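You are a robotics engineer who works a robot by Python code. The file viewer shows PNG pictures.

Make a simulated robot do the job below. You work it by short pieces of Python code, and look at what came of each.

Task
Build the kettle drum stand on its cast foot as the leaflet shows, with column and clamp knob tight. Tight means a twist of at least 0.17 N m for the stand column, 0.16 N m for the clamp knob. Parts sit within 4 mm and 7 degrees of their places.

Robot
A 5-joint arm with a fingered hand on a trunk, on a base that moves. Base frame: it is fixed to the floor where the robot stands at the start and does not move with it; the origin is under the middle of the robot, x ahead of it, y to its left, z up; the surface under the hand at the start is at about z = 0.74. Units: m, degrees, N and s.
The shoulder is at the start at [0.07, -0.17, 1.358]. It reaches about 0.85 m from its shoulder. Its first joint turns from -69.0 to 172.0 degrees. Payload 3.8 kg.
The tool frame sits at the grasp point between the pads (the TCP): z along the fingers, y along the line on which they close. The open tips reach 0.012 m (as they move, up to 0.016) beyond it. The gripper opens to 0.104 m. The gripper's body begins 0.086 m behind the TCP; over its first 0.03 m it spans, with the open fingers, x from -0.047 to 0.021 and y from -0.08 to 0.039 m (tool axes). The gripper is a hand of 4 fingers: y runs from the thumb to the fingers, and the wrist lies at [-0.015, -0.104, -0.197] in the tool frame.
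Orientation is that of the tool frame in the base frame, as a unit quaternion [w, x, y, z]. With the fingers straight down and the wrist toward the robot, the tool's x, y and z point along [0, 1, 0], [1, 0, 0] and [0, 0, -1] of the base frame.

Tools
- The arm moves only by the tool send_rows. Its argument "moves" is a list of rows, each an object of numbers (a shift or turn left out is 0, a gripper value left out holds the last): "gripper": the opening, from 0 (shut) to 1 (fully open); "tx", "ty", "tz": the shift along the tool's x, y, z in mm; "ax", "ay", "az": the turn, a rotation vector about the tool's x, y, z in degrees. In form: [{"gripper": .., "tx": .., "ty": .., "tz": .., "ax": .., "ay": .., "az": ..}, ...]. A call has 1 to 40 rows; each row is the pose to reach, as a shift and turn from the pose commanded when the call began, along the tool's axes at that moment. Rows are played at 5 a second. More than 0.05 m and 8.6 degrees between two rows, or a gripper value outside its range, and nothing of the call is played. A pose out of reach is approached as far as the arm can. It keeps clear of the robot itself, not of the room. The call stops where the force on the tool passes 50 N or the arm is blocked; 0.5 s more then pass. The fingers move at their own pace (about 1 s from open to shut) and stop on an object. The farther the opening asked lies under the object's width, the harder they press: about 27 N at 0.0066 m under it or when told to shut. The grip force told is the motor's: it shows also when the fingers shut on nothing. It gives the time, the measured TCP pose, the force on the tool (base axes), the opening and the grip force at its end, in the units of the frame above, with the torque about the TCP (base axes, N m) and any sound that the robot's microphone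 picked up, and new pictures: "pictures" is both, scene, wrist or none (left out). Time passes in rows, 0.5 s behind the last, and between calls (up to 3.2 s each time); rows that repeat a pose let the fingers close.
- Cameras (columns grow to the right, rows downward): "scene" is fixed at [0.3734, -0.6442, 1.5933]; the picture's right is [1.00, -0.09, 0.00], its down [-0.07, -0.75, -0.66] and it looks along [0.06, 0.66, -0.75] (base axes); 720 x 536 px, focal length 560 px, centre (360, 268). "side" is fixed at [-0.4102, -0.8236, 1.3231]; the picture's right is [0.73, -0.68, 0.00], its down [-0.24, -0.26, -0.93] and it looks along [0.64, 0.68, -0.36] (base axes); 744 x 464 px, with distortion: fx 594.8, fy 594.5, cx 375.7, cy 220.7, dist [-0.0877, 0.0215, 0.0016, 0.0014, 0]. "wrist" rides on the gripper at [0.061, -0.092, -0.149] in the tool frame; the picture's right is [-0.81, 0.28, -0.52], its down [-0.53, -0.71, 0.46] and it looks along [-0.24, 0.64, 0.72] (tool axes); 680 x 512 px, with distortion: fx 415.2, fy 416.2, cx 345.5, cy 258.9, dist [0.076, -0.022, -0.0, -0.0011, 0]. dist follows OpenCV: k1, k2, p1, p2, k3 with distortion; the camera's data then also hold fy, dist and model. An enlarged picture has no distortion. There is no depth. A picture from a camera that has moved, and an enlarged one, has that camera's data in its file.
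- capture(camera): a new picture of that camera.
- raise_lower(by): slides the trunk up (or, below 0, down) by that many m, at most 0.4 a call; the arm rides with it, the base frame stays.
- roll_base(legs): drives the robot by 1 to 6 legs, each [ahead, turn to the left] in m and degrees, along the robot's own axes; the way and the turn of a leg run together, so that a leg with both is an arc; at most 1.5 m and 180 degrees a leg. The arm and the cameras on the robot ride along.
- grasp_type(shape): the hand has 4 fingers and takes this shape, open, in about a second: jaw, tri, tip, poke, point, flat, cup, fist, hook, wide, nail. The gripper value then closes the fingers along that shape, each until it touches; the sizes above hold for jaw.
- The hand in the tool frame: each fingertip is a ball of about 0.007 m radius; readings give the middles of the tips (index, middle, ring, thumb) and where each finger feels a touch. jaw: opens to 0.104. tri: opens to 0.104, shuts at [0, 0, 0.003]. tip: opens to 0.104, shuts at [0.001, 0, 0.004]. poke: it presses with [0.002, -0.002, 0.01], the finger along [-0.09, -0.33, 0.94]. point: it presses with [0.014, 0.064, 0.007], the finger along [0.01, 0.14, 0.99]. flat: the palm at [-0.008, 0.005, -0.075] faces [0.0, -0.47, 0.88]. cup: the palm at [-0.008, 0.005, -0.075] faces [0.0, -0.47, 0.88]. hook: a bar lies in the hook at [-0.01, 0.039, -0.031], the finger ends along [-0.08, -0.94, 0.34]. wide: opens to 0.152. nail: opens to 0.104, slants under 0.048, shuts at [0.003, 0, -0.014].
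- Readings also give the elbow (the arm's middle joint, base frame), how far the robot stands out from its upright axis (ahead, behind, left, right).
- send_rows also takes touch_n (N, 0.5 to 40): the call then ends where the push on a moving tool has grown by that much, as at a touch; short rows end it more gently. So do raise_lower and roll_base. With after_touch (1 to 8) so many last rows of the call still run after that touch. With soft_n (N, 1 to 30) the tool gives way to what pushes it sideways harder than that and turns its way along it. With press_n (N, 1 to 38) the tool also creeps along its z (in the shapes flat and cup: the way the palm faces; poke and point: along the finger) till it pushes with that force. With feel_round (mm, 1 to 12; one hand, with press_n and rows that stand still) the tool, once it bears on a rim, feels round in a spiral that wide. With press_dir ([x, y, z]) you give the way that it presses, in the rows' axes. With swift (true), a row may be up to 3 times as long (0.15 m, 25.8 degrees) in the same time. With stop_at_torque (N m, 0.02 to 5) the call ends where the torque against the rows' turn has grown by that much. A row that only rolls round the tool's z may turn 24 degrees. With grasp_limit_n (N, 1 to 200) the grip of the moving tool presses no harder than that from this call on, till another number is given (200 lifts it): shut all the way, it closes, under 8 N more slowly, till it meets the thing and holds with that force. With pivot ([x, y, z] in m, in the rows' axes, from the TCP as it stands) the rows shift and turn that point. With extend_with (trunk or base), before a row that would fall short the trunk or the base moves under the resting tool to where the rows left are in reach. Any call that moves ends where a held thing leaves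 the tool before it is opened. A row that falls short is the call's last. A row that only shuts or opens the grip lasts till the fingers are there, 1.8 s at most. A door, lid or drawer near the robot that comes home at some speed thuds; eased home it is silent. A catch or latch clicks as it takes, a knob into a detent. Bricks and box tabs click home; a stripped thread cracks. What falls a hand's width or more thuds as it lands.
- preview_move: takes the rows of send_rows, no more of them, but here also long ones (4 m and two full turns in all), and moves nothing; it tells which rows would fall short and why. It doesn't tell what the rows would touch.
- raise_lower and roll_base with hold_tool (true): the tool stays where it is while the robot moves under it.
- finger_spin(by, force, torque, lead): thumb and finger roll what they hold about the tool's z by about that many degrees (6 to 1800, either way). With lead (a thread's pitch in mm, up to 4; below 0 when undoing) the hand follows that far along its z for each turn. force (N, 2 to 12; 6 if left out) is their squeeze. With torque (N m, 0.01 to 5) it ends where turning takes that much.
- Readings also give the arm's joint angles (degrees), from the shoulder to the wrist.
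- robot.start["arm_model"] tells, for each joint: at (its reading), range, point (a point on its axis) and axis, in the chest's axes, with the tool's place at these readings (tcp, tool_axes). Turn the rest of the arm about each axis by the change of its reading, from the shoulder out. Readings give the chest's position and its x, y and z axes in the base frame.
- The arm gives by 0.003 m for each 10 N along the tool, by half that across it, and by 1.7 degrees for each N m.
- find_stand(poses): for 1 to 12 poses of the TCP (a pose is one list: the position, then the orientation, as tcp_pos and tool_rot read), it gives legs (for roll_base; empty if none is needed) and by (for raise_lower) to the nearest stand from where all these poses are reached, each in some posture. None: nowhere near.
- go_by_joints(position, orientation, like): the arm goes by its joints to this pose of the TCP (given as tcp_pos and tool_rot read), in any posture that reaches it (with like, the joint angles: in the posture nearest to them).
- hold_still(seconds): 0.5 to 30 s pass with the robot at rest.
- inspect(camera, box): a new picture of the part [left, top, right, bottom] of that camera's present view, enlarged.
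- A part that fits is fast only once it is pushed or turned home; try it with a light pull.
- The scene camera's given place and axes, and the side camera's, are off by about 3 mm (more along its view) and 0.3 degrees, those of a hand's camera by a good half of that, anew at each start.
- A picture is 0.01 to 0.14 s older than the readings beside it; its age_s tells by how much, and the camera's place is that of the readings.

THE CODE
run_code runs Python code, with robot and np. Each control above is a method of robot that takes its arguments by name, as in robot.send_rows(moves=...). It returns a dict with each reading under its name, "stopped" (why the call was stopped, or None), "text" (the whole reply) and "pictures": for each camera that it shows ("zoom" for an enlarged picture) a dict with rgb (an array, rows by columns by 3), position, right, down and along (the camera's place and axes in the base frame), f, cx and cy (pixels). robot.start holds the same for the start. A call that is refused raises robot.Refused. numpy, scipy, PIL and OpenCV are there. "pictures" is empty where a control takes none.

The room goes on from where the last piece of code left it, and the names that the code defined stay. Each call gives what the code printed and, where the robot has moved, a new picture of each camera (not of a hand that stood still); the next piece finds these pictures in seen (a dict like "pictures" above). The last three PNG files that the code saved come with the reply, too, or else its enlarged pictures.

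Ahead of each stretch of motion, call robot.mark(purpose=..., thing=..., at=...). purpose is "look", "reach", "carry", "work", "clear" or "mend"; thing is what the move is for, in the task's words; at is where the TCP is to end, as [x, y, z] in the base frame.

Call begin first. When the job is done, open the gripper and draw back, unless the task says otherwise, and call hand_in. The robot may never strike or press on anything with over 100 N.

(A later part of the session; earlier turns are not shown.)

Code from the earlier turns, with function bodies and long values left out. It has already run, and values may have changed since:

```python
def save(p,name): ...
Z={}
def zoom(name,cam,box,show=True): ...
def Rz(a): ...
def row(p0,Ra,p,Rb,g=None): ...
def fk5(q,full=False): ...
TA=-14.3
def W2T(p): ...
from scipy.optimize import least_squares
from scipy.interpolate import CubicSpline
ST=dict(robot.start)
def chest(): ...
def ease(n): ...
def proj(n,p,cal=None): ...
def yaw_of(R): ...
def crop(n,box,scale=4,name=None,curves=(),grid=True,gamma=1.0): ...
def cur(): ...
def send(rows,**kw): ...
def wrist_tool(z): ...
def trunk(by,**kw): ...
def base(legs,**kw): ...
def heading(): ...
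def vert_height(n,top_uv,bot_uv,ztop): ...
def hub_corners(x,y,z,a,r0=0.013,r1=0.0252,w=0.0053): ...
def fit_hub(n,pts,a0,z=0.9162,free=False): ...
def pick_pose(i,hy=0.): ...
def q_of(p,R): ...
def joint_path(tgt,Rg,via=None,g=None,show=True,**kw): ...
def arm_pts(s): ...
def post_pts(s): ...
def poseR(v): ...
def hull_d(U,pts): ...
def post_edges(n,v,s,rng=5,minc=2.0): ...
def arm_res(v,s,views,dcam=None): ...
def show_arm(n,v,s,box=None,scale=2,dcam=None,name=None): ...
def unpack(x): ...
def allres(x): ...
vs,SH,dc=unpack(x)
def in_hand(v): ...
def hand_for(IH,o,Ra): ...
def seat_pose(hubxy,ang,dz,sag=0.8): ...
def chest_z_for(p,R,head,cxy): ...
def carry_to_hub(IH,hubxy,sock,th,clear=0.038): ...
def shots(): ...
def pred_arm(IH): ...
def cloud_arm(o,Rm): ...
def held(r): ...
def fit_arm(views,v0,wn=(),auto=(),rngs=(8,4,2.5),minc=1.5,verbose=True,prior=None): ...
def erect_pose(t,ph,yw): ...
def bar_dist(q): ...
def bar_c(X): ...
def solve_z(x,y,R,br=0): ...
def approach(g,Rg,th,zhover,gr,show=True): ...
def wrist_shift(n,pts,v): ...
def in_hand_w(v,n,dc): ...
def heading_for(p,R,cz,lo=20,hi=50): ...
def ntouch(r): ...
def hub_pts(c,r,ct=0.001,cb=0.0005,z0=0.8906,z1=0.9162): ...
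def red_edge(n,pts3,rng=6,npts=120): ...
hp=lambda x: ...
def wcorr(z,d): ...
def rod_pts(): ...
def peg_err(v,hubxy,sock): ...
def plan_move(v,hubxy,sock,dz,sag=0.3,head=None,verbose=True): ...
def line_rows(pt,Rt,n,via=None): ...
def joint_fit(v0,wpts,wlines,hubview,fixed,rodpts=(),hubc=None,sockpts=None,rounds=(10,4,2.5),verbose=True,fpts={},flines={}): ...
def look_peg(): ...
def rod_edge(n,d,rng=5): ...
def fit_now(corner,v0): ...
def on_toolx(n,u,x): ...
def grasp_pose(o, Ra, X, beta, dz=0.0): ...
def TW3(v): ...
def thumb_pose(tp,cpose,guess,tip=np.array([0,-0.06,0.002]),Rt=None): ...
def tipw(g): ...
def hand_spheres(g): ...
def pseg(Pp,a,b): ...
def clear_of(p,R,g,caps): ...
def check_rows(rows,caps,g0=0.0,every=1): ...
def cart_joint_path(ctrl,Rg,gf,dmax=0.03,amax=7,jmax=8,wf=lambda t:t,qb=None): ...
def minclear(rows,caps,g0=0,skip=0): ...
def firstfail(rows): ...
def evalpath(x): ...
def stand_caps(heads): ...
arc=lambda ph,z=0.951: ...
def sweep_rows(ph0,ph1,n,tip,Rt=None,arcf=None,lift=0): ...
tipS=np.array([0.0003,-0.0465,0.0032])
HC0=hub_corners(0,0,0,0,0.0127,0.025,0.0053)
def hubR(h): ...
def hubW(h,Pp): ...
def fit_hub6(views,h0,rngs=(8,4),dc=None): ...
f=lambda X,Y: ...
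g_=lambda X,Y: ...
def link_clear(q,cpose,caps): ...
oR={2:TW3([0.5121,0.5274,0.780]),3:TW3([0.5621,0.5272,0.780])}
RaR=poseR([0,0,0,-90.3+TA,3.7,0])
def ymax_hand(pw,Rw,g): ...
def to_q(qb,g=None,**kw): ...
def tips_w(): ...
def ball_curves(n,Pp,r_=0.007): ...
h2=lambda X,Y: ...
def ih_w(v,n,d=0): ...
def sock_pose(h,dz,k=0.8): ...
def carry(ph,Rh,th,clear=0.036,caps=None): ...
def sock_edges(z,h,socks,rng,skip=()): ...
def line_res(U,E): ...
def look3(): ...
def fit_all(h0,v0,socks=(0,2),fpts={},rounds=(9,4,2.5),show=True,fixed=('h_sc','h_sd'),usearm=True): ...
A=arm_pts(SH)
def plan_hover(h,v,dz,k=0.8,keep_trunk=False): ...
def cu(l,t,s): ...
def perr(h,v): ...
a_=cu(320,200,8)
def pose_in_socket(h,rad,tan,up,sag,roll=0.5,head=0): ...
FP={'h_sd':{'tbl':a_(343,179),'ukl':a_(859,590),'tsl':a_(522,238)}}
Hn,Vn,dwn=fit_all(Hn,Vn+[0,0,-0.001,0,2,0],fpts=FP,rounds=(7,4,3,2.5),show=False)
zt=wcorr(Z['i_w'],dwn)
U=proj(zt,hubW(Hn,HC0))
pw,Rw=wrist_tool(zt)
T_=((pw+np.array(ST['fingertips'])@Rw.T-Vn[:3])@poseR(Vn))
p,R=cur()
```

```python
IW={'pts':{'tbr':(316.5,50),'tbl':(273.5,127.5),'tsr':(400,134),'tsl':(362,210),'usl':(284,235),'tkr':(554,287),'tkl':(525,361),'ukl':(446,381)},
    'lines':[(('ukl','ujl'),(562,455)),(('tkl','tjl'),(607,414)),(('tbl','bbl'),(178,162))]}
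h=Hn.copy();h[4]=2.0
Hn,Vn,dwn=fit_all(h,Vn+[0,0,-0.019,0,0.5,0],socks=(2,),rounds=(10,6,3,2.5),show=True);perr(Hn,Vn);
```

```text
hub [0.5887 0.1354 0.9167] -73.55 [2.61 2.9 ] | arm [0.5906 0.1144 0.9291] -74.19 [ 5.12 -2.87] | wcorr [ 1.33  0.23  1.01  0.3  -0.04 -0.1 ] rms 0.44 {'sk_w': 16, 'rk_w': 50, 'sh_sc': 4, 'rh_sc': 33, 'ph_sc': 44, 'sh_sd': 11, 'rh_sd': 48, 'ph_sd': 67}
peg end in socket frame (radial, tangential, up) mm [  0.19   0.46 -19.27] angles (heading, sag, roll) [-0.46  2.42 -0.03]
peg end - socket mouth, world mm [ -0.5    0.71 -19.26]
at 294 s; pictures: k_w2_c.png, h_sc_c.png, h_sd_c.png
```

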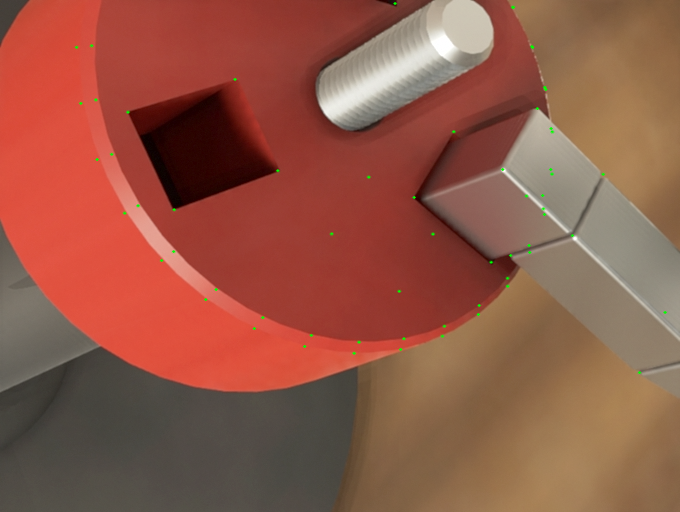

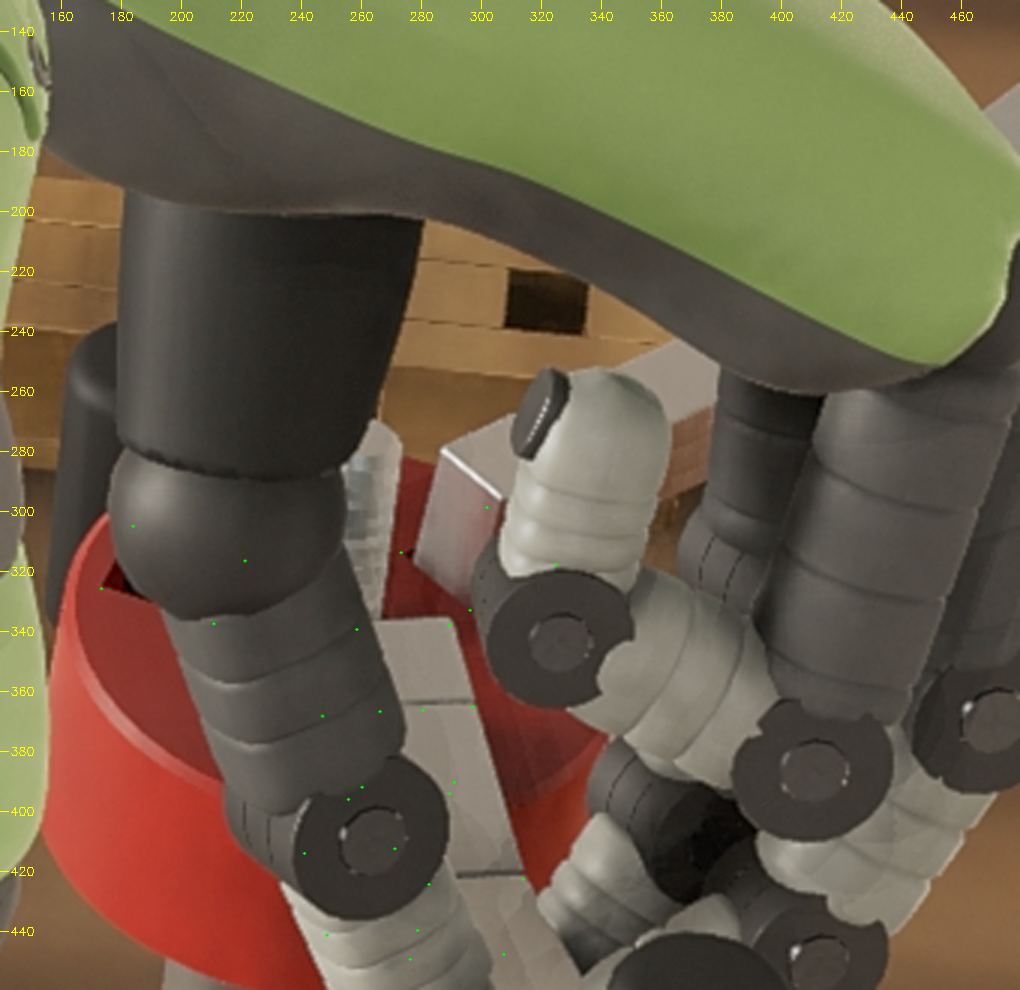

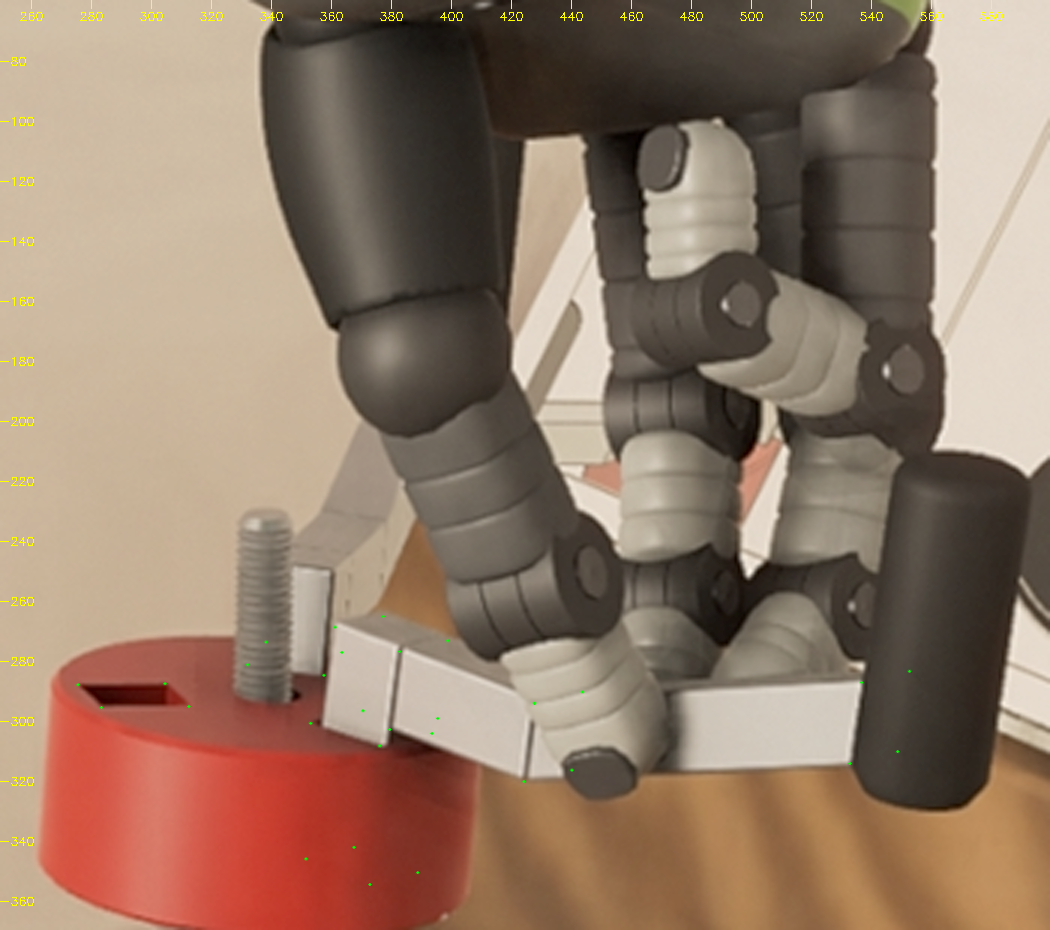

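```python
robot.mark(purpose='carry',thing='arm 2',at=[0.592,0.068,0.929])
r=trunk(-0.003,touch_n=2)
look3();save(Z['i_w'],'i_w.png');crop('h_sd',[250,130,620,400],3,gamma=0.8)
```

```text
t 295.4 stopped: the force on the tool changed by as much as was asked; the commanded pose is now the measured one | tcp [0.592  0.0666 0.9302] yaw 2.6 z-axis [-0.01  -0.269 -0.963] F [-0.7, -2.1, 2.6] T [0.04, 0.02, 0.02] w 0.0072 gf 16.3
    fingertips: [[0.0083, 0.0091, 0.004], [-0.0095, 0.0098, 0.0032], [-0.0257, -0.0039, -0.0661], [-0.0005, -0.0106, 0.002]]
    touch: [[0.0082, 0.0038, 0.0043], [-0.0084, 0.0031, 0.0031], -, [0.0002, -0.0055, 0.0034]]
    joint angles: [-27.0, 43.1, 0.0, 114.3, 0.0, -88.8, 76.3]
    stopped: the force on the tool changed by as much as was asked; the commanded pose is now the measured one
at 295 s; pictures: scene, wrist, side, i_w.png, h_sd_c.png
```

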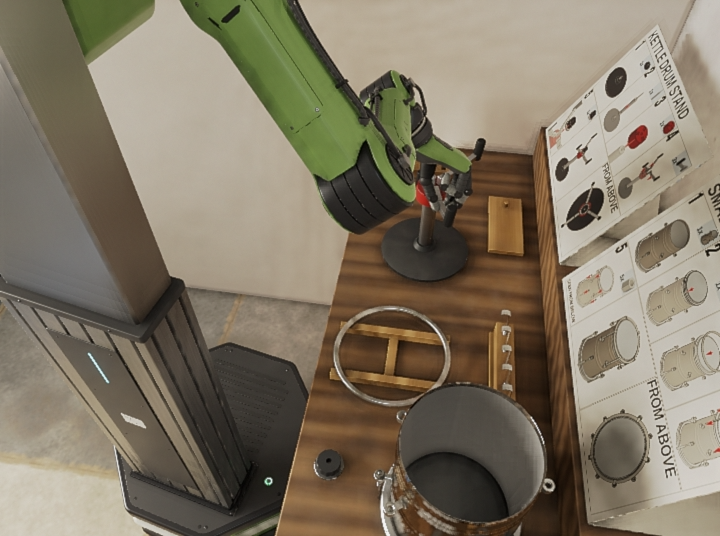

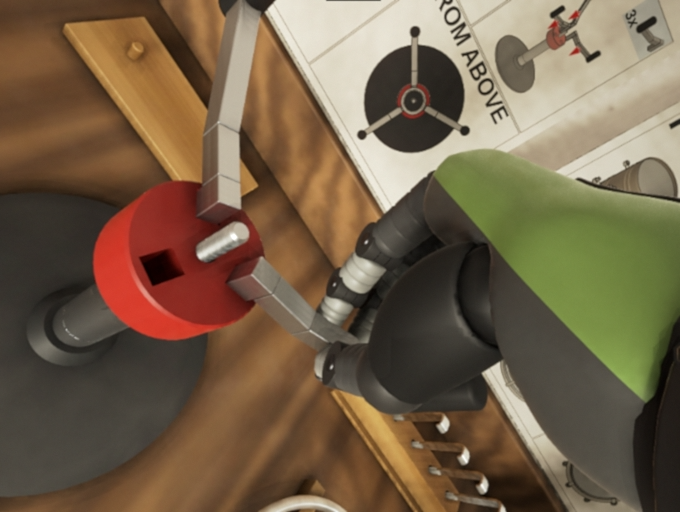

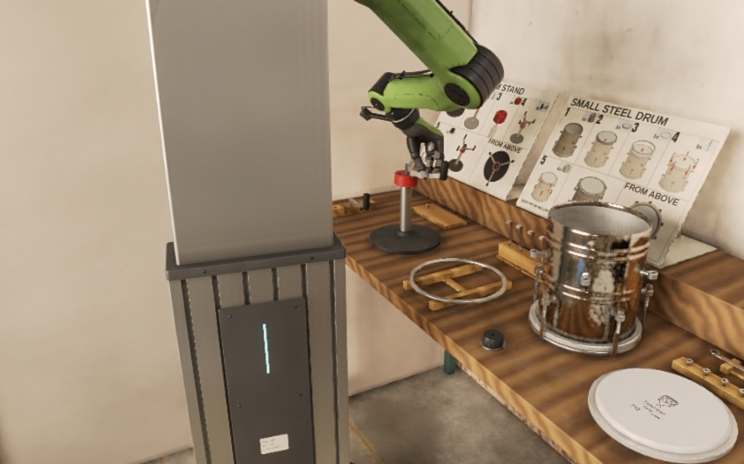

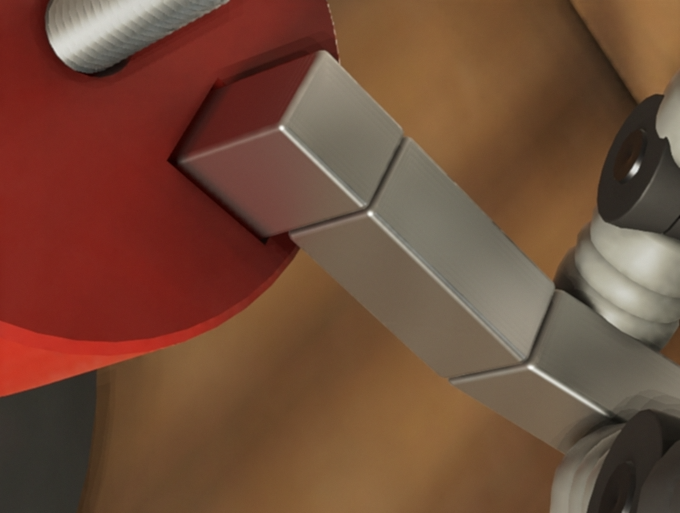

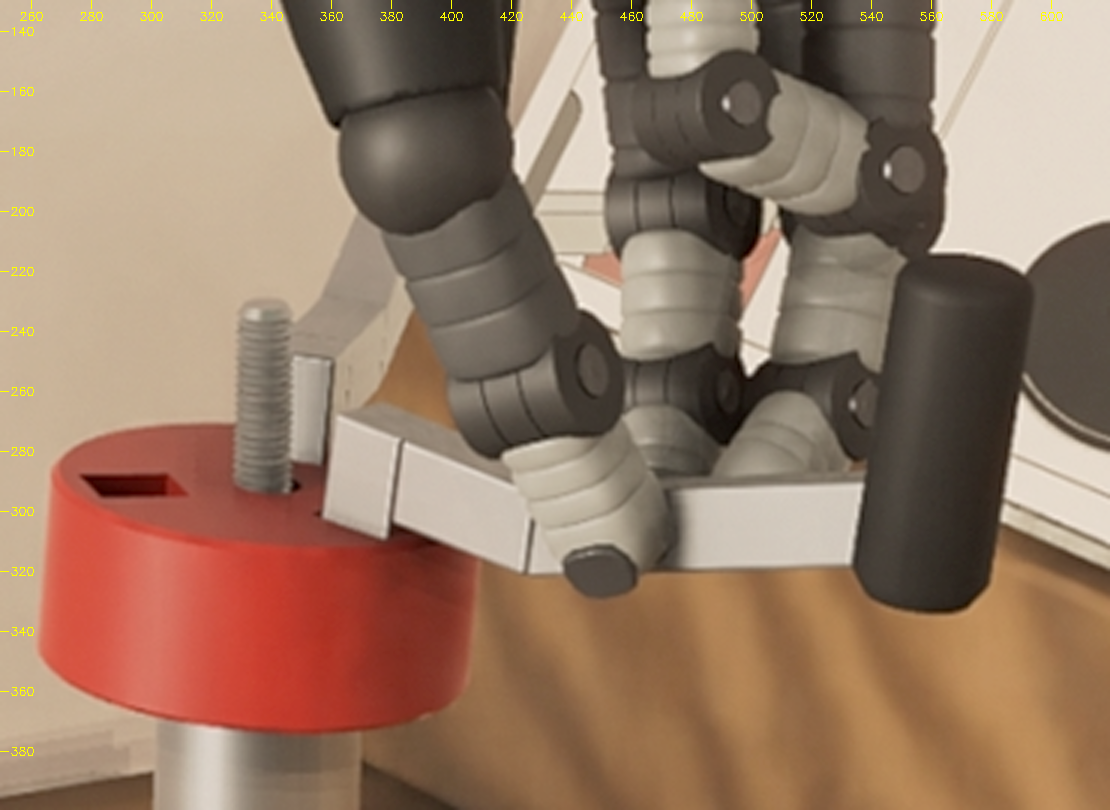

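```python
cp,cR=chest();print(cp,heading()-TA)
def solve_tip(tp,tip,q0,wq=0.15,cpose=None):
    cp,cR=cpose or chest()
    def res(q):
        pp,Rp=fk5(q);Rw=cR@Rp
        return np.r_[(cp+cR@pp+Rw@tip-tp)*5000,np.degrees(Rw[:2,2]),wq*(q-q0)]
    q=least_squares(res,q0).x;pp,Rp=fk5(q);return q,cp+cR@pp,cR@Rp
q=q_of(*cur())[0];print(q)
for ph_ in (-90,-70,-50,-30,-10,10,25,39):
    q,pp,Rp=solve_tip(arc(ph_),tipS,q,0.5)
    print(ph_,q.round(0),W2T(pp).round(3),'yaw_t',round(yaw_of(Rp)-TA),'z',(Rz(-TA)@Rp[:,2]).round(2),clear_of(pp,Rp,0.72,stand_caps([ph_+8.7+120])),'links',link_clear(q,(cp,cR),stand_caps([ph_+8.7,ph_+128.7])))
```

```text
[0.0727 0.0177 1.4241] 78.84453779128502
[-26.99    43.5667 114.4604 -88.9586  76.483 ]
-90 [-38.  54. 120. -90.  94.] [0.581 0.171 0.959] yaw_t 12 z [ 0.15 -0.23 -0.96] (np.float64(85.0), 1, 0) links 149
-70 [-40.  59. 116. -86. 107.] [0.621 0.173 0.963] yaw_t 6 z [ 0.2  -0.14 -0.97] (np.float64(85.7), 1, 0) links 150
-50 [-40.  62. 110. -79. 112.] [0.655 0.192 0.965] yaw_t 5 z [ 0.23 -0.05 -0.97] (np.float64(86.1), 1, 0) links 149
-30 [-36.  63. 105. -70. 112.] [0.681 0.223 0.965] yaw_t 6 z [ 0.23  0.04 -0.97] (np.float64(86.3), 1, 0) links 149
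-10 [-29.  60. 100. -64. 106.] [0.694 0.262 0.965] yaw_t 8 z [ 0.21  0.11 -0.97] (np.float64(86.4), 1, 0) links 148
10 [-19.  54.  96. -65.  98.] [0.695 0.301 0.964] yaw_t 7 z [ 0.19  0.14 -0.97] (np.float64(86.3), 1, 0) links 143
25 [-10.  48.  93. -71.  90.] [0.686 0.328 0.962] yaw_t 4 z [ 0.16  0.11 -0.98] (np.float64(86.2), 1, 0) links 142
39 [ -2.  43.  91. -77.  85.] [0.672 0.35  0.959] yaw_t 1 z [ 0.11  0.07 -0.99] (np.float64(86.0), 1, 0) links 140
at 295 s; pictures: none, as the robot has not moved
```

```python
GS=0.55;tipS=np.array([0.0003,-tipw(GS)-0.0005,0.0035])
q0=q_of(*cur())[0];qs,ps,Rs_=solve_tip(arc(-87,0.952),tipS,q0,0.7);print(qs,W2T(ps))
p,R=cur()
rows=[dict(gripper=0.15),dict(gripper=0.28)]+cart_joint_path([p+[0,0.002,0.028],ps+[0,0.01,0.006],ps],Rs_,lambda t:min(GS,0.28+0.6*t),dmax=0.012,jmax=5)
check_rows(rows,stand_caps([-74,46]))
robot.mark(purpose='clear',thing='arm 2',at=[float(v) for v in ps])
r=send(rows)
zoom('h_sd','side',[350,125,474,202]);zoom('k_w','wrist',[20,100,420,401])
```

```text
[-35.6728  52.0974 119.4178 -92.3853  87.7878] [0.5775 0.171  0.958 ]
0 [0.557 0.212 0.931] tilt 16.0 q [-27.  44. 114. -89.  76.] mis 0.3 g 0.15 clear (np.float64(-1.0), 4, 0)
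1 [0.557 0.212 0.931] tilt 16.0 q [-27.  44. 114. -89.  76.] mis 0.3 g 0.28 clear (np.float64(5.6), 4, 0)
2 [0.557 0.212 0.937] tilt 15.0 q [-28.  44. 116. -89.  77.] mis -0.0 g 0.37 clear (np.float64(11.6), 4, 0)
3 [0.559 0.209 0.945] tilt 16.0 q [-29.  46. 118. -90.  79.] mis -0.0 g 0.45 clear (np.float64(18.1), 4, 0)
4 [0.562 0.203 0.953] tilt 16.0 q [-31.  48. 119. -90.  81.] mis -0.0 g 0.54 clear (np.float64(23.3), 4, 0)
5 [0.567 0.194 0.958] tilt 17.0 q [-33.  50. 120. -91.  83.] mis -0.0 g 0.55 clear (np.float64(20.3), 5, 0)
6 [0.572 0.185 0.96 ] tilt 18.0 q [-34.  51. 120. -91.  84.] mis -0.0 g 0.55 clear (np.float64(13.2), 5, 0)
7 [0.576 0.177 0.96 ] tilt 19.0 q [-35.  52. 120. -92.  86.] mis -0.0 g 0.55 clear (np.float64(8.7), 5, 0)
8 [0.578 0.171 0.958] tilt 19.0 q [-36.  52. 119. -92.  88.] mis -0.0 g 0.55 clear (np.float64(7.3), 5, 0)
t 298.8 stopped: None | tcp [0.6024 0.0219 0.9567] yaw -0.1 z-axis [ 0.069 -0.314 -0.947] F [-0.3, -0.3, 0.6] T [0.0, 0.02, 0.03] w 0.0553 gf 0.1
    fingertips: [[0.0085, 0.0362, 0.0039], [-0.0086, 0.0361, 0.0035], [-0.0249, -0.0073, -0.0548], [-0.0003, -0.0362, 0.0029]]
    joint angles: [-36.0, 52.1, 0.0, 119.1, 0.0, -91.6, 87.9]
at 299 s; pictures: scene, wrist, side, h_sd.png, k_w.png
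```

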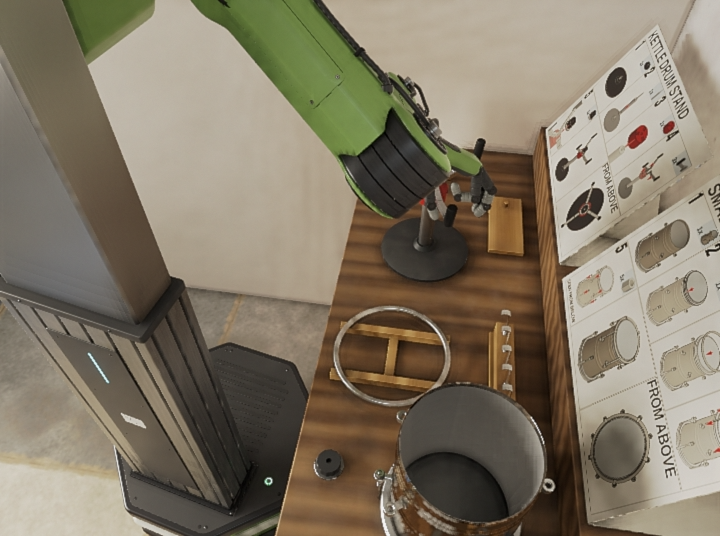

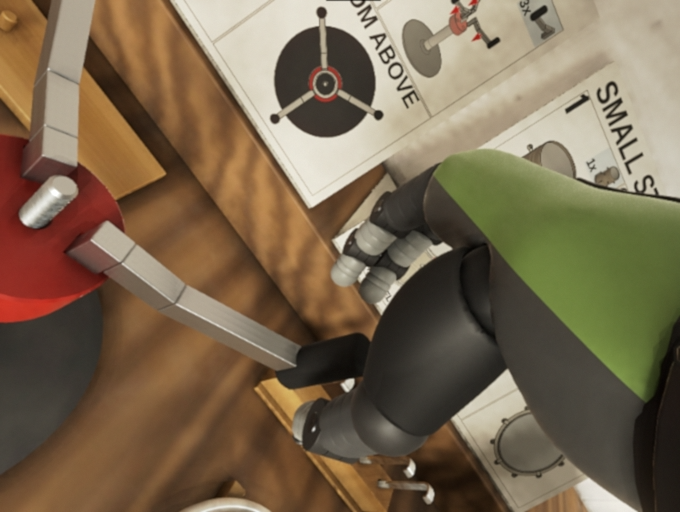

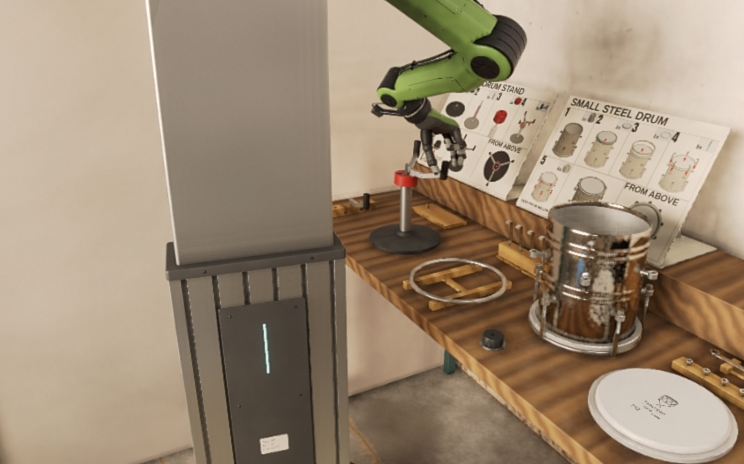

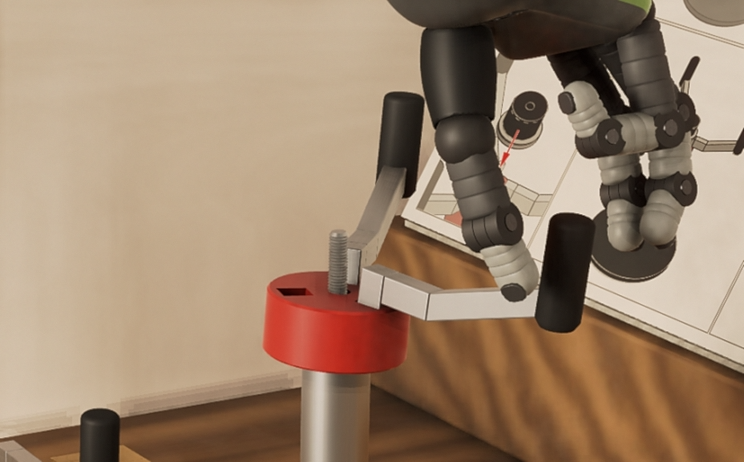

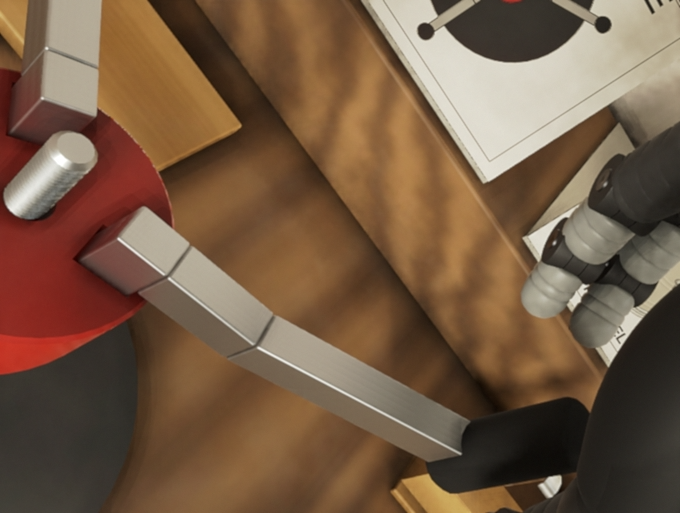

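```python
p,R=cur();q=q_of(p,R)[0];Q=[q];phs=np.linspace(-87,41.5,14)
for ph_ in phs[1:]:
    q,pp,Rp=solve_tip(arc(ph_,0.952),tipS,q,0.9);Q.append(q)
Q=np.array(Q);print(Q.round(0))
cs=CubicSpline(phs,Q[:,3:]);rows=[];q3=Q[0,:3]
for t in ease(26):
    ph_=phs[0]+(phs[-1]-phs[0])*t;w=cs(ph_)
    def f_(q):
        pp,Rp=fk5(np.r_[q,w]);return (cp+cR@(pp+Rp@tipS)-arc(ph_,0.952))*1000
    q3=least_squares(f_,q3).x;pp,Rp=fk5(np.r_[q3,w]);rows.append(row(p,R,cp+cR@pp,cR@Rp))
pe=cp+cR@pp;print(W2T(pe),Rz(-TA)@cR@Rp[:,2])
robot.mark(purpose='work',thing='hub (turn it by arm 2)',at=[float(v) for v in pe])
r=send(rows,touch_n=5)
zoom('h_sd','side',[330,125,454,202]);zoom('h_sc','scene',[360,120,500,224])
```

```text
[[-36.  52. 119. -92.  88.]
 [-37.  55. 118. -91.  95.]
 [-37.  57. 115. -89. 101.]
 [-36.  58. 113. -87. 105.]
 [-35.  58. 110. -84. 108.]
 [-33.  59. 108. -81. 110.]
 [-31.  58. 105. -78. 110.]
 [-28.  57. 103. -75. 109.]
 [-25.  56. 101. -73. 107.]
 [-21.  54.  99. -72. 104.]
 [-17.  51.  97. -72. 101.]
 [-13.  48.  96. -73.  97.]
 [ -9.  46.  95. -74.  93.]
 [ -5.  43.  94. -76.  89.]]
[0.6591 0.3525 0.9592] [ 0.1032  0.1327 -0.9858]
t 309.4 stopped: None | tcp [0.7239 0.1783 0.9574] yaw -14.0 z-axis [ 0.13   0.102 -0.986] F [0.4, -0.5, -0.6] T [0.03, -0.02, -0.01] w 0.0556 gf 0.0
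    fingertips: [[0.0085, 0.0362, 0.0039], [-0.0086, 0.0361, 0.0035], [-0.0249, -0.0073, -0.0548], [-0.0004, -0.0363, 0.0025]]
    joint angles: [-5.0, 42.5, 0.0, 93.6, 0.0, -76.2, 89.4]
at 309 s; pictures: scene, wrist, side, h_sd.png, h_sc.png
```

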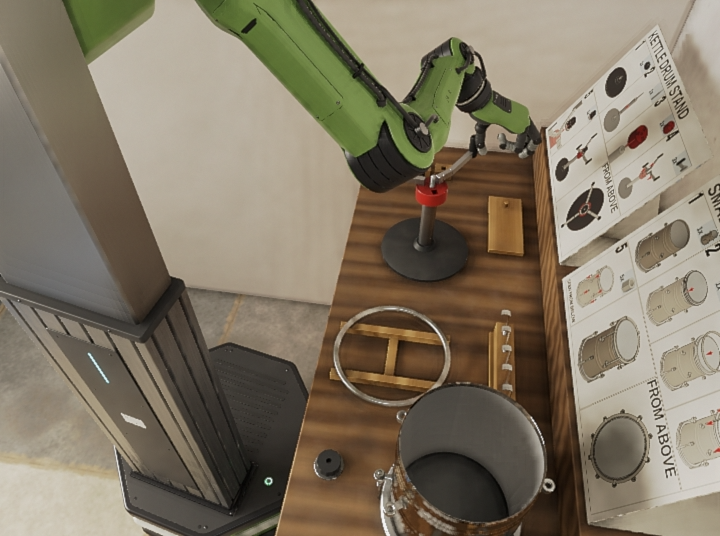

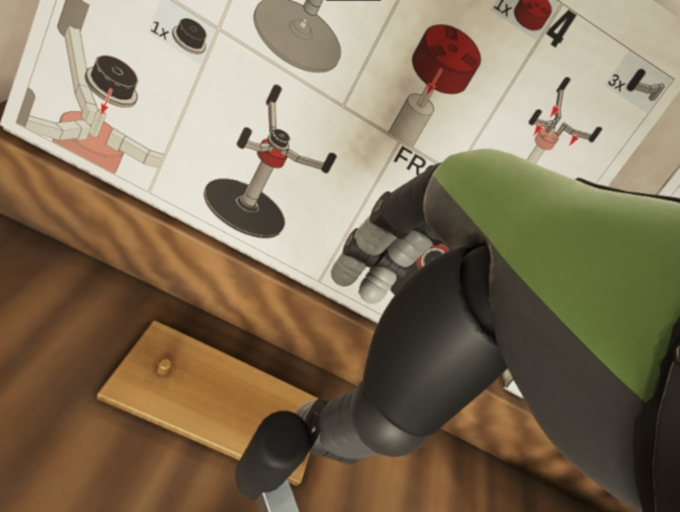

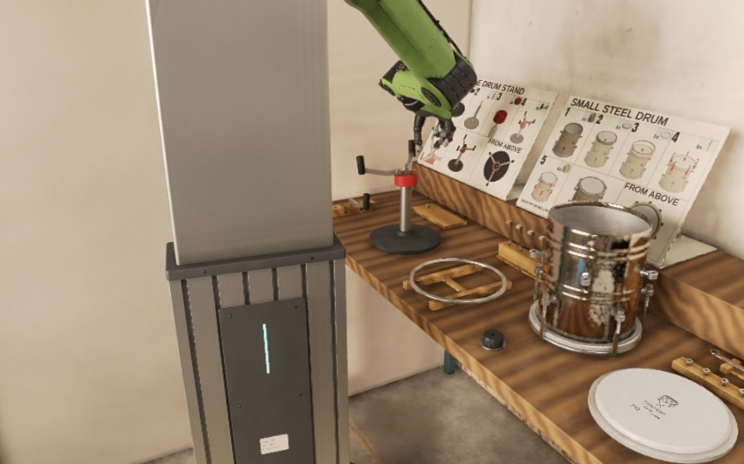

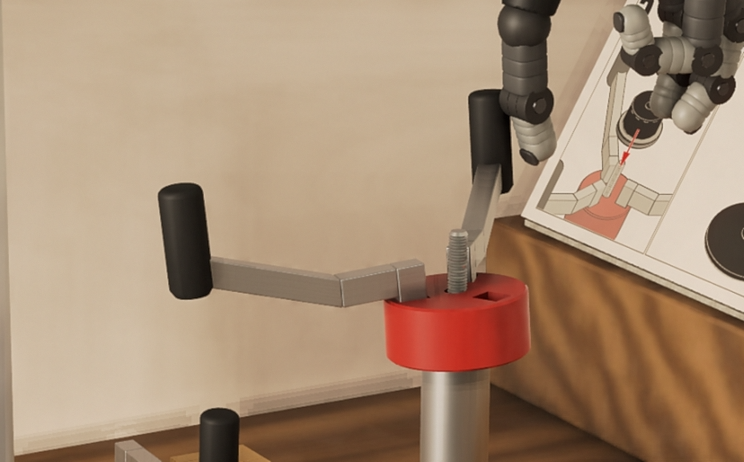

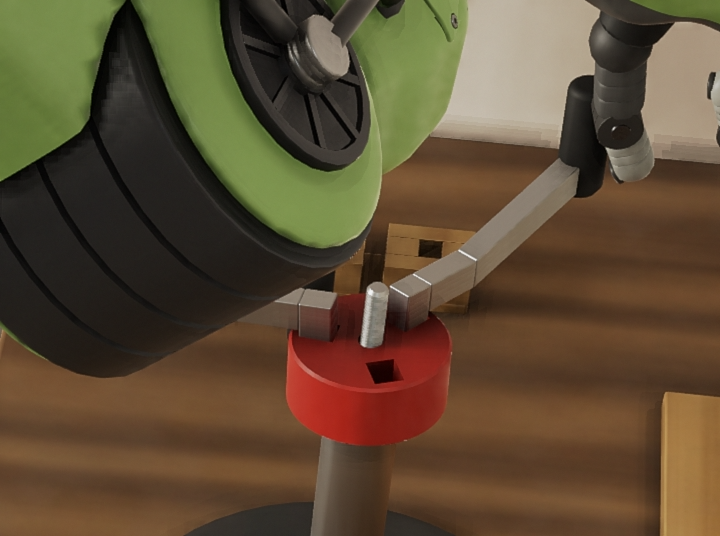

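```python
cp,cR=chest();caps=stand_caps([48,168])
g,Rg=grasp_pose(oR[2],RaR,0.049,14)
qn=q_of(*cur())[0]
for TH in (106,109,112):
    czp,qp=chest_z_for(g,Rg,TH+TA,cp[:2])[0];print(TH,czp,qp,'links at grasp',link_clear(qp,(np.r_[cp[:2],czp],Rz(TH+TA)),caps))
TH=109;czp,qp=chest_z_for(g,Rg,TH+TA,cp[:2])[0];CZT=1.475
for qt in ([-18,36,118,-86,82],[-15,34,116,-86,78]):
    qt=np.array(qt,float);print(qt)
    for th,q in [(78.8,qn+(qt-qn)*t) for t in (0,0.33,0.66,1)]+[(90,qt),(100,qt),(TH,qt)]+[(TH,qt+(qp-qt)*t) for t in (0.25,0.5,0.75,1)]:
        cz=(np.r_[cp[:2],CZT],Rz(th+TA));pp,Rp=fk5(q);pw=cz[0]+cz[1]@pp
        print('   ',th,W2T(pw).round(3),'tilt',np.degrees(np.arccos(-Rp[2,2])).round(0),'hand',clear_of(pw,cz[1]@Rp,0.5,caps)[0],'links',link_clear(q,cz,caps),'ymax',ymax_hand(pw,cz[1]@Rp,0.5))
```

```text
106 1.3784 [  3.  35.  61. -81.  96.] links at grasp 41
109 1.4113 [  3.  34.  51. -73.  98.] links at grasp 59
112 1.4375 [  5.  34.  40. -65.  99.] links at grasp 81
[-18.  36. 118. -86.  82.]
    78.8 [0.659 0.352 1.01 ] tilt 10.0 hand 29.5 links 190 ymax 0.427
    78.8 [0.609 0.343 1.004] tilt 7.0 hand 33.6 links 183 ymax 0.414
    78.8 [0.56  0.33  1.002] tilt 5.0 hand 31.7 links 180 ymax 0.397
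    78.8 [0.511 0.313 1.006] tilt 4.0 hand 53.8 links 189 ymax 0.376
    90 [0.449 0.394 1.006] tilt 4.0 hand 73.1 links 188 ymax 0.438
    100 [0.381 0.455 1.006] tilt 4.0 hand 140.3 links 189 ymax 0.501
    109 [0.311 0.499 1.006] tilt 4.0 hand 199.1 links 188 ymax 0.551
    109 [0.366 0.517 0.956] tilt 2.0 hand 182.8 links 163 ymax 0.564
    109 [0.421 0.519 0.911] tilt 4.0 hand 168.3 links 142 ymax 0.587
    109 [0.47  0.505 0.873] tilt 7.0 hand 148.0 links 125 ymax 0.6
    109 [0.51  0.474 0.842] tilt 10.0 hand 103.2 links 111 ymax 0.597
[-15.  34. 116. -86.  78.]
    78.8 [0.659 0.352 1.01 ] tilt 10.0 hand 29.5 links 190 ymax 0.427
    78.8 [0.608 0.348 1.003] tilt 6.0 hand 31.5 links 183 ymax 0.419
    78.8 [0.558 0.339 1.001] tilt 4.0 hand 28.2 links 179 ymax 0.406
    78.8 [0.509 0.327 1.004] tilt 4.0 hand 53.5 links 186 ymax 0.39
    90 [0.444 0.408 1.004] tilt 4.0 hand 84.3 links 184 ymax 0.451
    100 [0.374 0.468 1.004] tilt 4.0 hand 152.8 links 185 ymax 0.516
    109 [0.302 0.511 1.004] tilt 4.0 hand 212.2 links 183 ymax 0.564
    109 [0.357 0.525 0.953] tilt 3.0 hand 192.9 links 162 ymax 0.574
    109 [0.412 0.524 0.909] tilt 5.0 hand 174.3 links 142 ymax 0.592
    109 [0.465 0.507 0.871] tilt 8.0 hand 153.4 links 126 ymax 0.603
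    109 [0.51  0.474 0.842] tilt 10.0 hand 103.2 links 111 ymax 0.597
at 309 s; pictures: none, as the robot has not moved
```

```python
p,R=cur()
robot.mark(purpose='clear',thing='arm 2',at=[float(v) for v in p+[0,0,0.051]])
r=trunk(CZT-chest()[0][2])
robot.mark(purpose='reach',thing='arm 3',at=[float(v) for v in g])
r=to_q([-18,36,118,-86,82],g=(GS,0.45),dmax=0.04,jmax=8)
r=base([[0,TH+TA-heading()]])
cp,cR=chest();czp,qp=chest_z_for(g,Rg,heading(),cp[:2])[0];print(czp,qp,cp)
hov=g+[0,0,cp[2]-czp];print('hover height',cp[2]-czp)
rows=joint_path(hov,Rg,g=(0.45,0.3),show=False,dmax=0.045,jmax=9)
if cp[2]-czp>0.04 and minclear(rows,caps,0.45)[0]>30: r=send(rows)
v3=np.r_[oR[2],-90.3+TA,3.7,0];A=arm_pts(SH);ap=[poseR(v3)@A[k]+v3[:3] for k in A]
zoom('g_w','wrist',[90,270,350,466],False);show_arm('g_w',v3,SH,scale=2,box=[100,30,640,480])
zoom('g_sc','scene',[350,110,470,199],False);crop('g_sc',[330,150,600,400],3,curves=ball_curves('g_sc',tips_w())+[ap])
zoom('g_sd','side',[310,150,434,227],False);crop('g_sd',[180,130,420,380],3,curves=ball_curves('g_sd',tips_w())+[ap])
```

```text
t 310.6 stopped: None | tcp [0.7253 0.1784 1.0084] yaw -14.2 z-axis [ 0.13   0.102 -0.986] F [0.7, 0.4, 1.0] T [0.01, 0.0, 0.02] w 0.0556 gf 0.1
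    fingertips: [[0.0085, 0.0362, 0.0039], [-0.0086, 0.0361, 0.0035], [-0.0249, -0.0073, -0.0548], [-0.0004, -0.0363, 0.0025]]
    joint angles: [-5.0, 42.6, 0.0, 93.7, 0.0, -76.3, 89.5]
t 312.0 stopped: None | tcp [0.5735 0.1742 1.0032] yaw -0.3 z-axis [-0.032  0.069 -0.997] F [-0.7, 0.1, 0.7] T [-0.02, 0.0, -0.02] w 0.0465 gf 0.0
    fingertips: [[0.0093, 0.0302, 0.0041], [-0.0096, 0.0305, 0.0037], [-0.0249, -0.0073, -0.0548], [0.0003, -0.0312, 0.0031]]
    joint angles: [-18.5, 36.3, 0.0, 117.8, 0.0, -85.3, 82.4]
t 314.0 stopped: None | tcp [0.4371 0.3963 1.003 ] yaw 28.4 z-axis [-0.06   0.043 -0.997] F [-0.5, 0.0, -0.8] T [0.02, 0.0, 0.0] w 0.0467 gf 0.1
    fingertips: [[0.0093, 0.0302, 0.0041], [-0.0096, 0.0305, 0.0037], [-0.0249, -0.0073, -0.0548], [0.0003, -0.0312, 0.0031]]
    joint angles: [-18.3, 36.1, 0.0, 117.6, 0.0, -85.3, 82.3]
chest [0.0737 0.0171 1.4748] heading(table) 107.52178315548834
1.3947 [  3.  35.  57. -78.  97.] [0.0737 0.0171 1.4748]
hover height 0.08010000000000006
t 316.4 stopped: None | tcp [0.6149 0.3397 0.8632] yaw -14.6 z-axis [-0.046 -0.172 -0.984] F [0.2, 0.2, -0.3] T [-0.01, 0.02, -0.01] w 0.0327 gf 0.1
    fingertips: [[0.0077, 0.0223, 0.0035], [-0.0096, 0.0226, 0.0044], [-0.0252, -0.0072, -0.0565], [0.0001, -0.023, 0.0025]]
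    joint angles: [2.9, 34.6, 0.0, 56.5, 0.0, -77.4, 97.0]
at 316 s; pictures: scene, wrist, side, g_w_a.png, g_sc_c.png, g_sd_c.png
```

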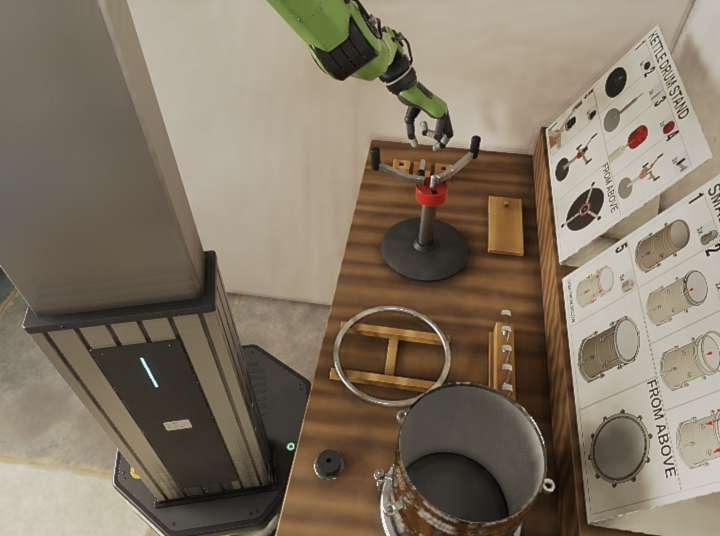

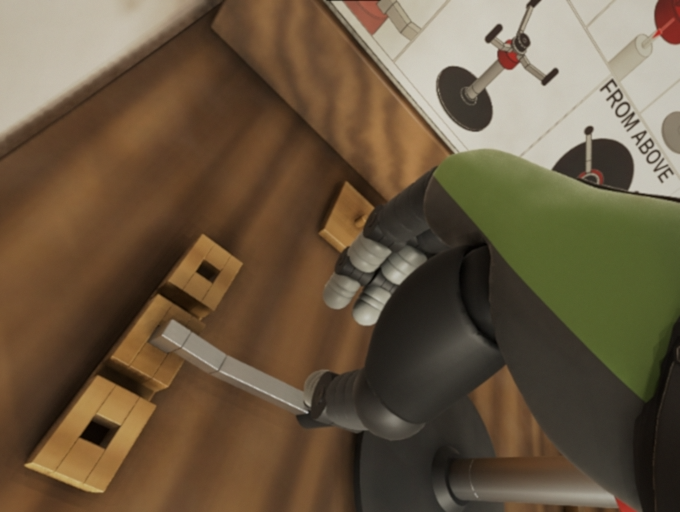

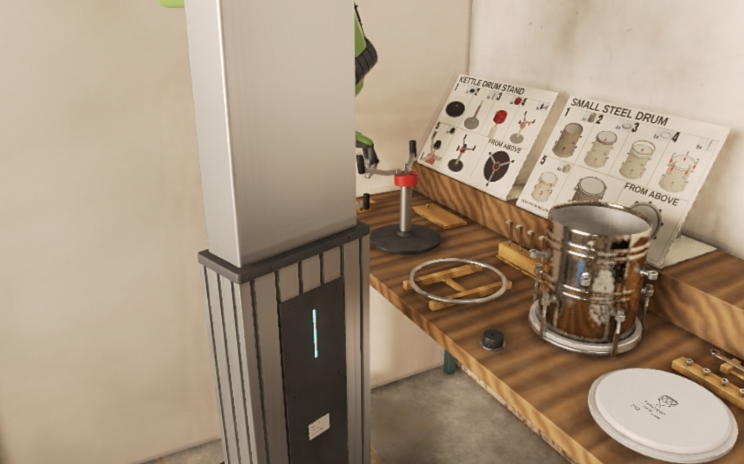

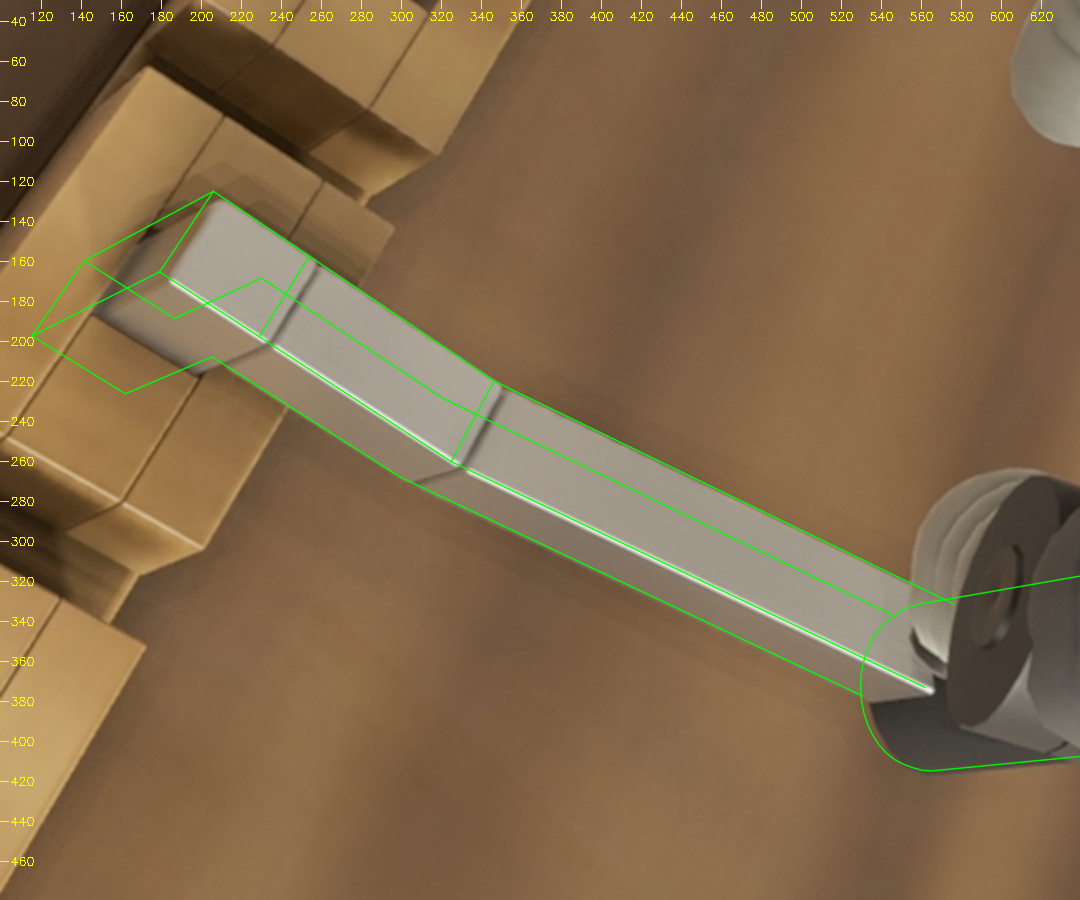

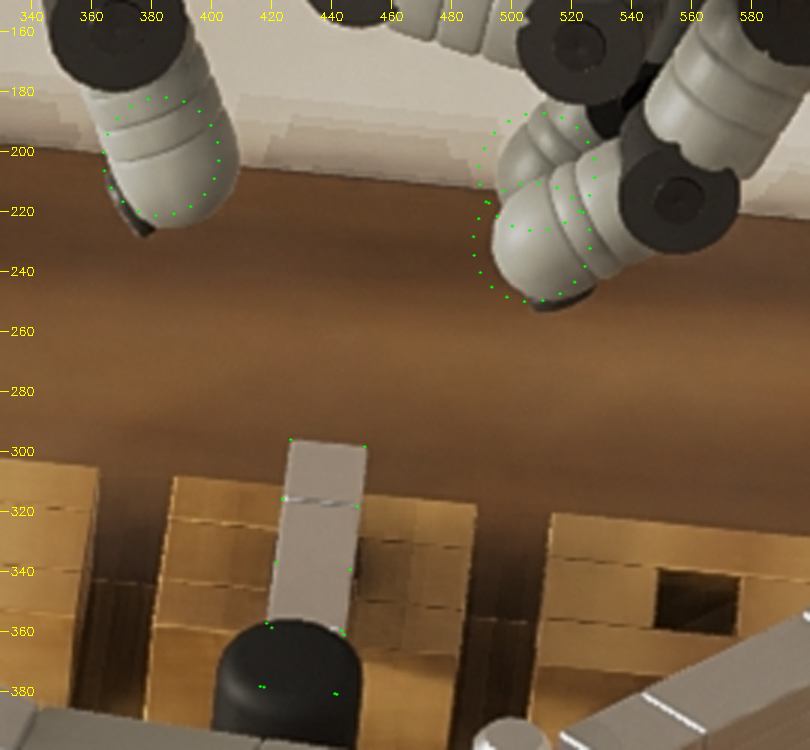

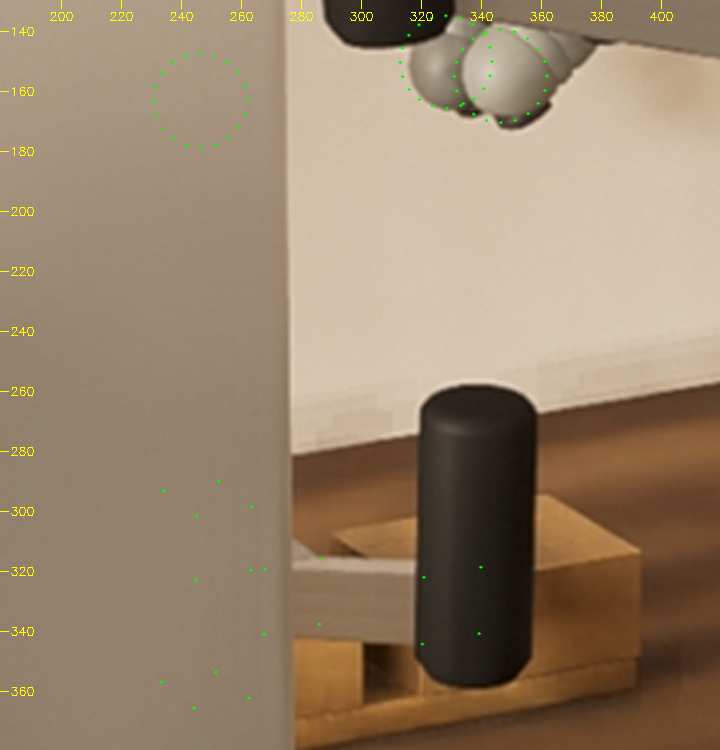

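```python
print(g)
r=trunk(g[2]-0.0008-0.8632,touch_n=4)
zoom('g_w','wrist',[200,220,440,401],False);crop('g_w',[0,0,680,512],2,gamma=0.7)
zoom('g_sd','side',[310,150,434,227],False);crop('g_sd',[240,220,420,380],4,curves=ball_curves('g_sd',tips_w())+[ap])
Ra=poseR(v3);T_=(tips_w()-v3[:3])@Ra;print(T_.round(4),[(t[2]-bar_c(t[0])[2]).round(4) for t in T_[[0,1,3]]])
```

```text
[0.6142 0.3374 0.7823]
t 322.0 stopped: None | tcp [0.6142 0.3383 0.7816] yaw -14.6 z-axis [-0.046 -0.172 -0.984] F [0.1, 0.6, -0.4] T [-0.04, 0.0, 0.01] w 0.0327 gf 0.1
    fingertips: [[0.0077, 0.0223, 0.0035], [-0.0096, 0.0226, 0.0044], [-0.0252, -0.0072, -0.0565], [0.0001, -0.023, 0.0025]]
    joint angles: [2.8, 34.6, 0.0, 56.6, 0.0, -77.4, 97.0]
[[ 0.041   0.0221 -0.0006]
 [ 0.0581  0.0224  0.0027]
 [ 0.0585 -0.0074  0.0656]
 [ 0.0482 -0.0232  0.0023]] [np.float64(0.0008), np.float64(-0.0019), np.float64(0.0011)]
at 322 s; pictures: scene, wrist, side, g_w_c.png, g_sd_c.png
```

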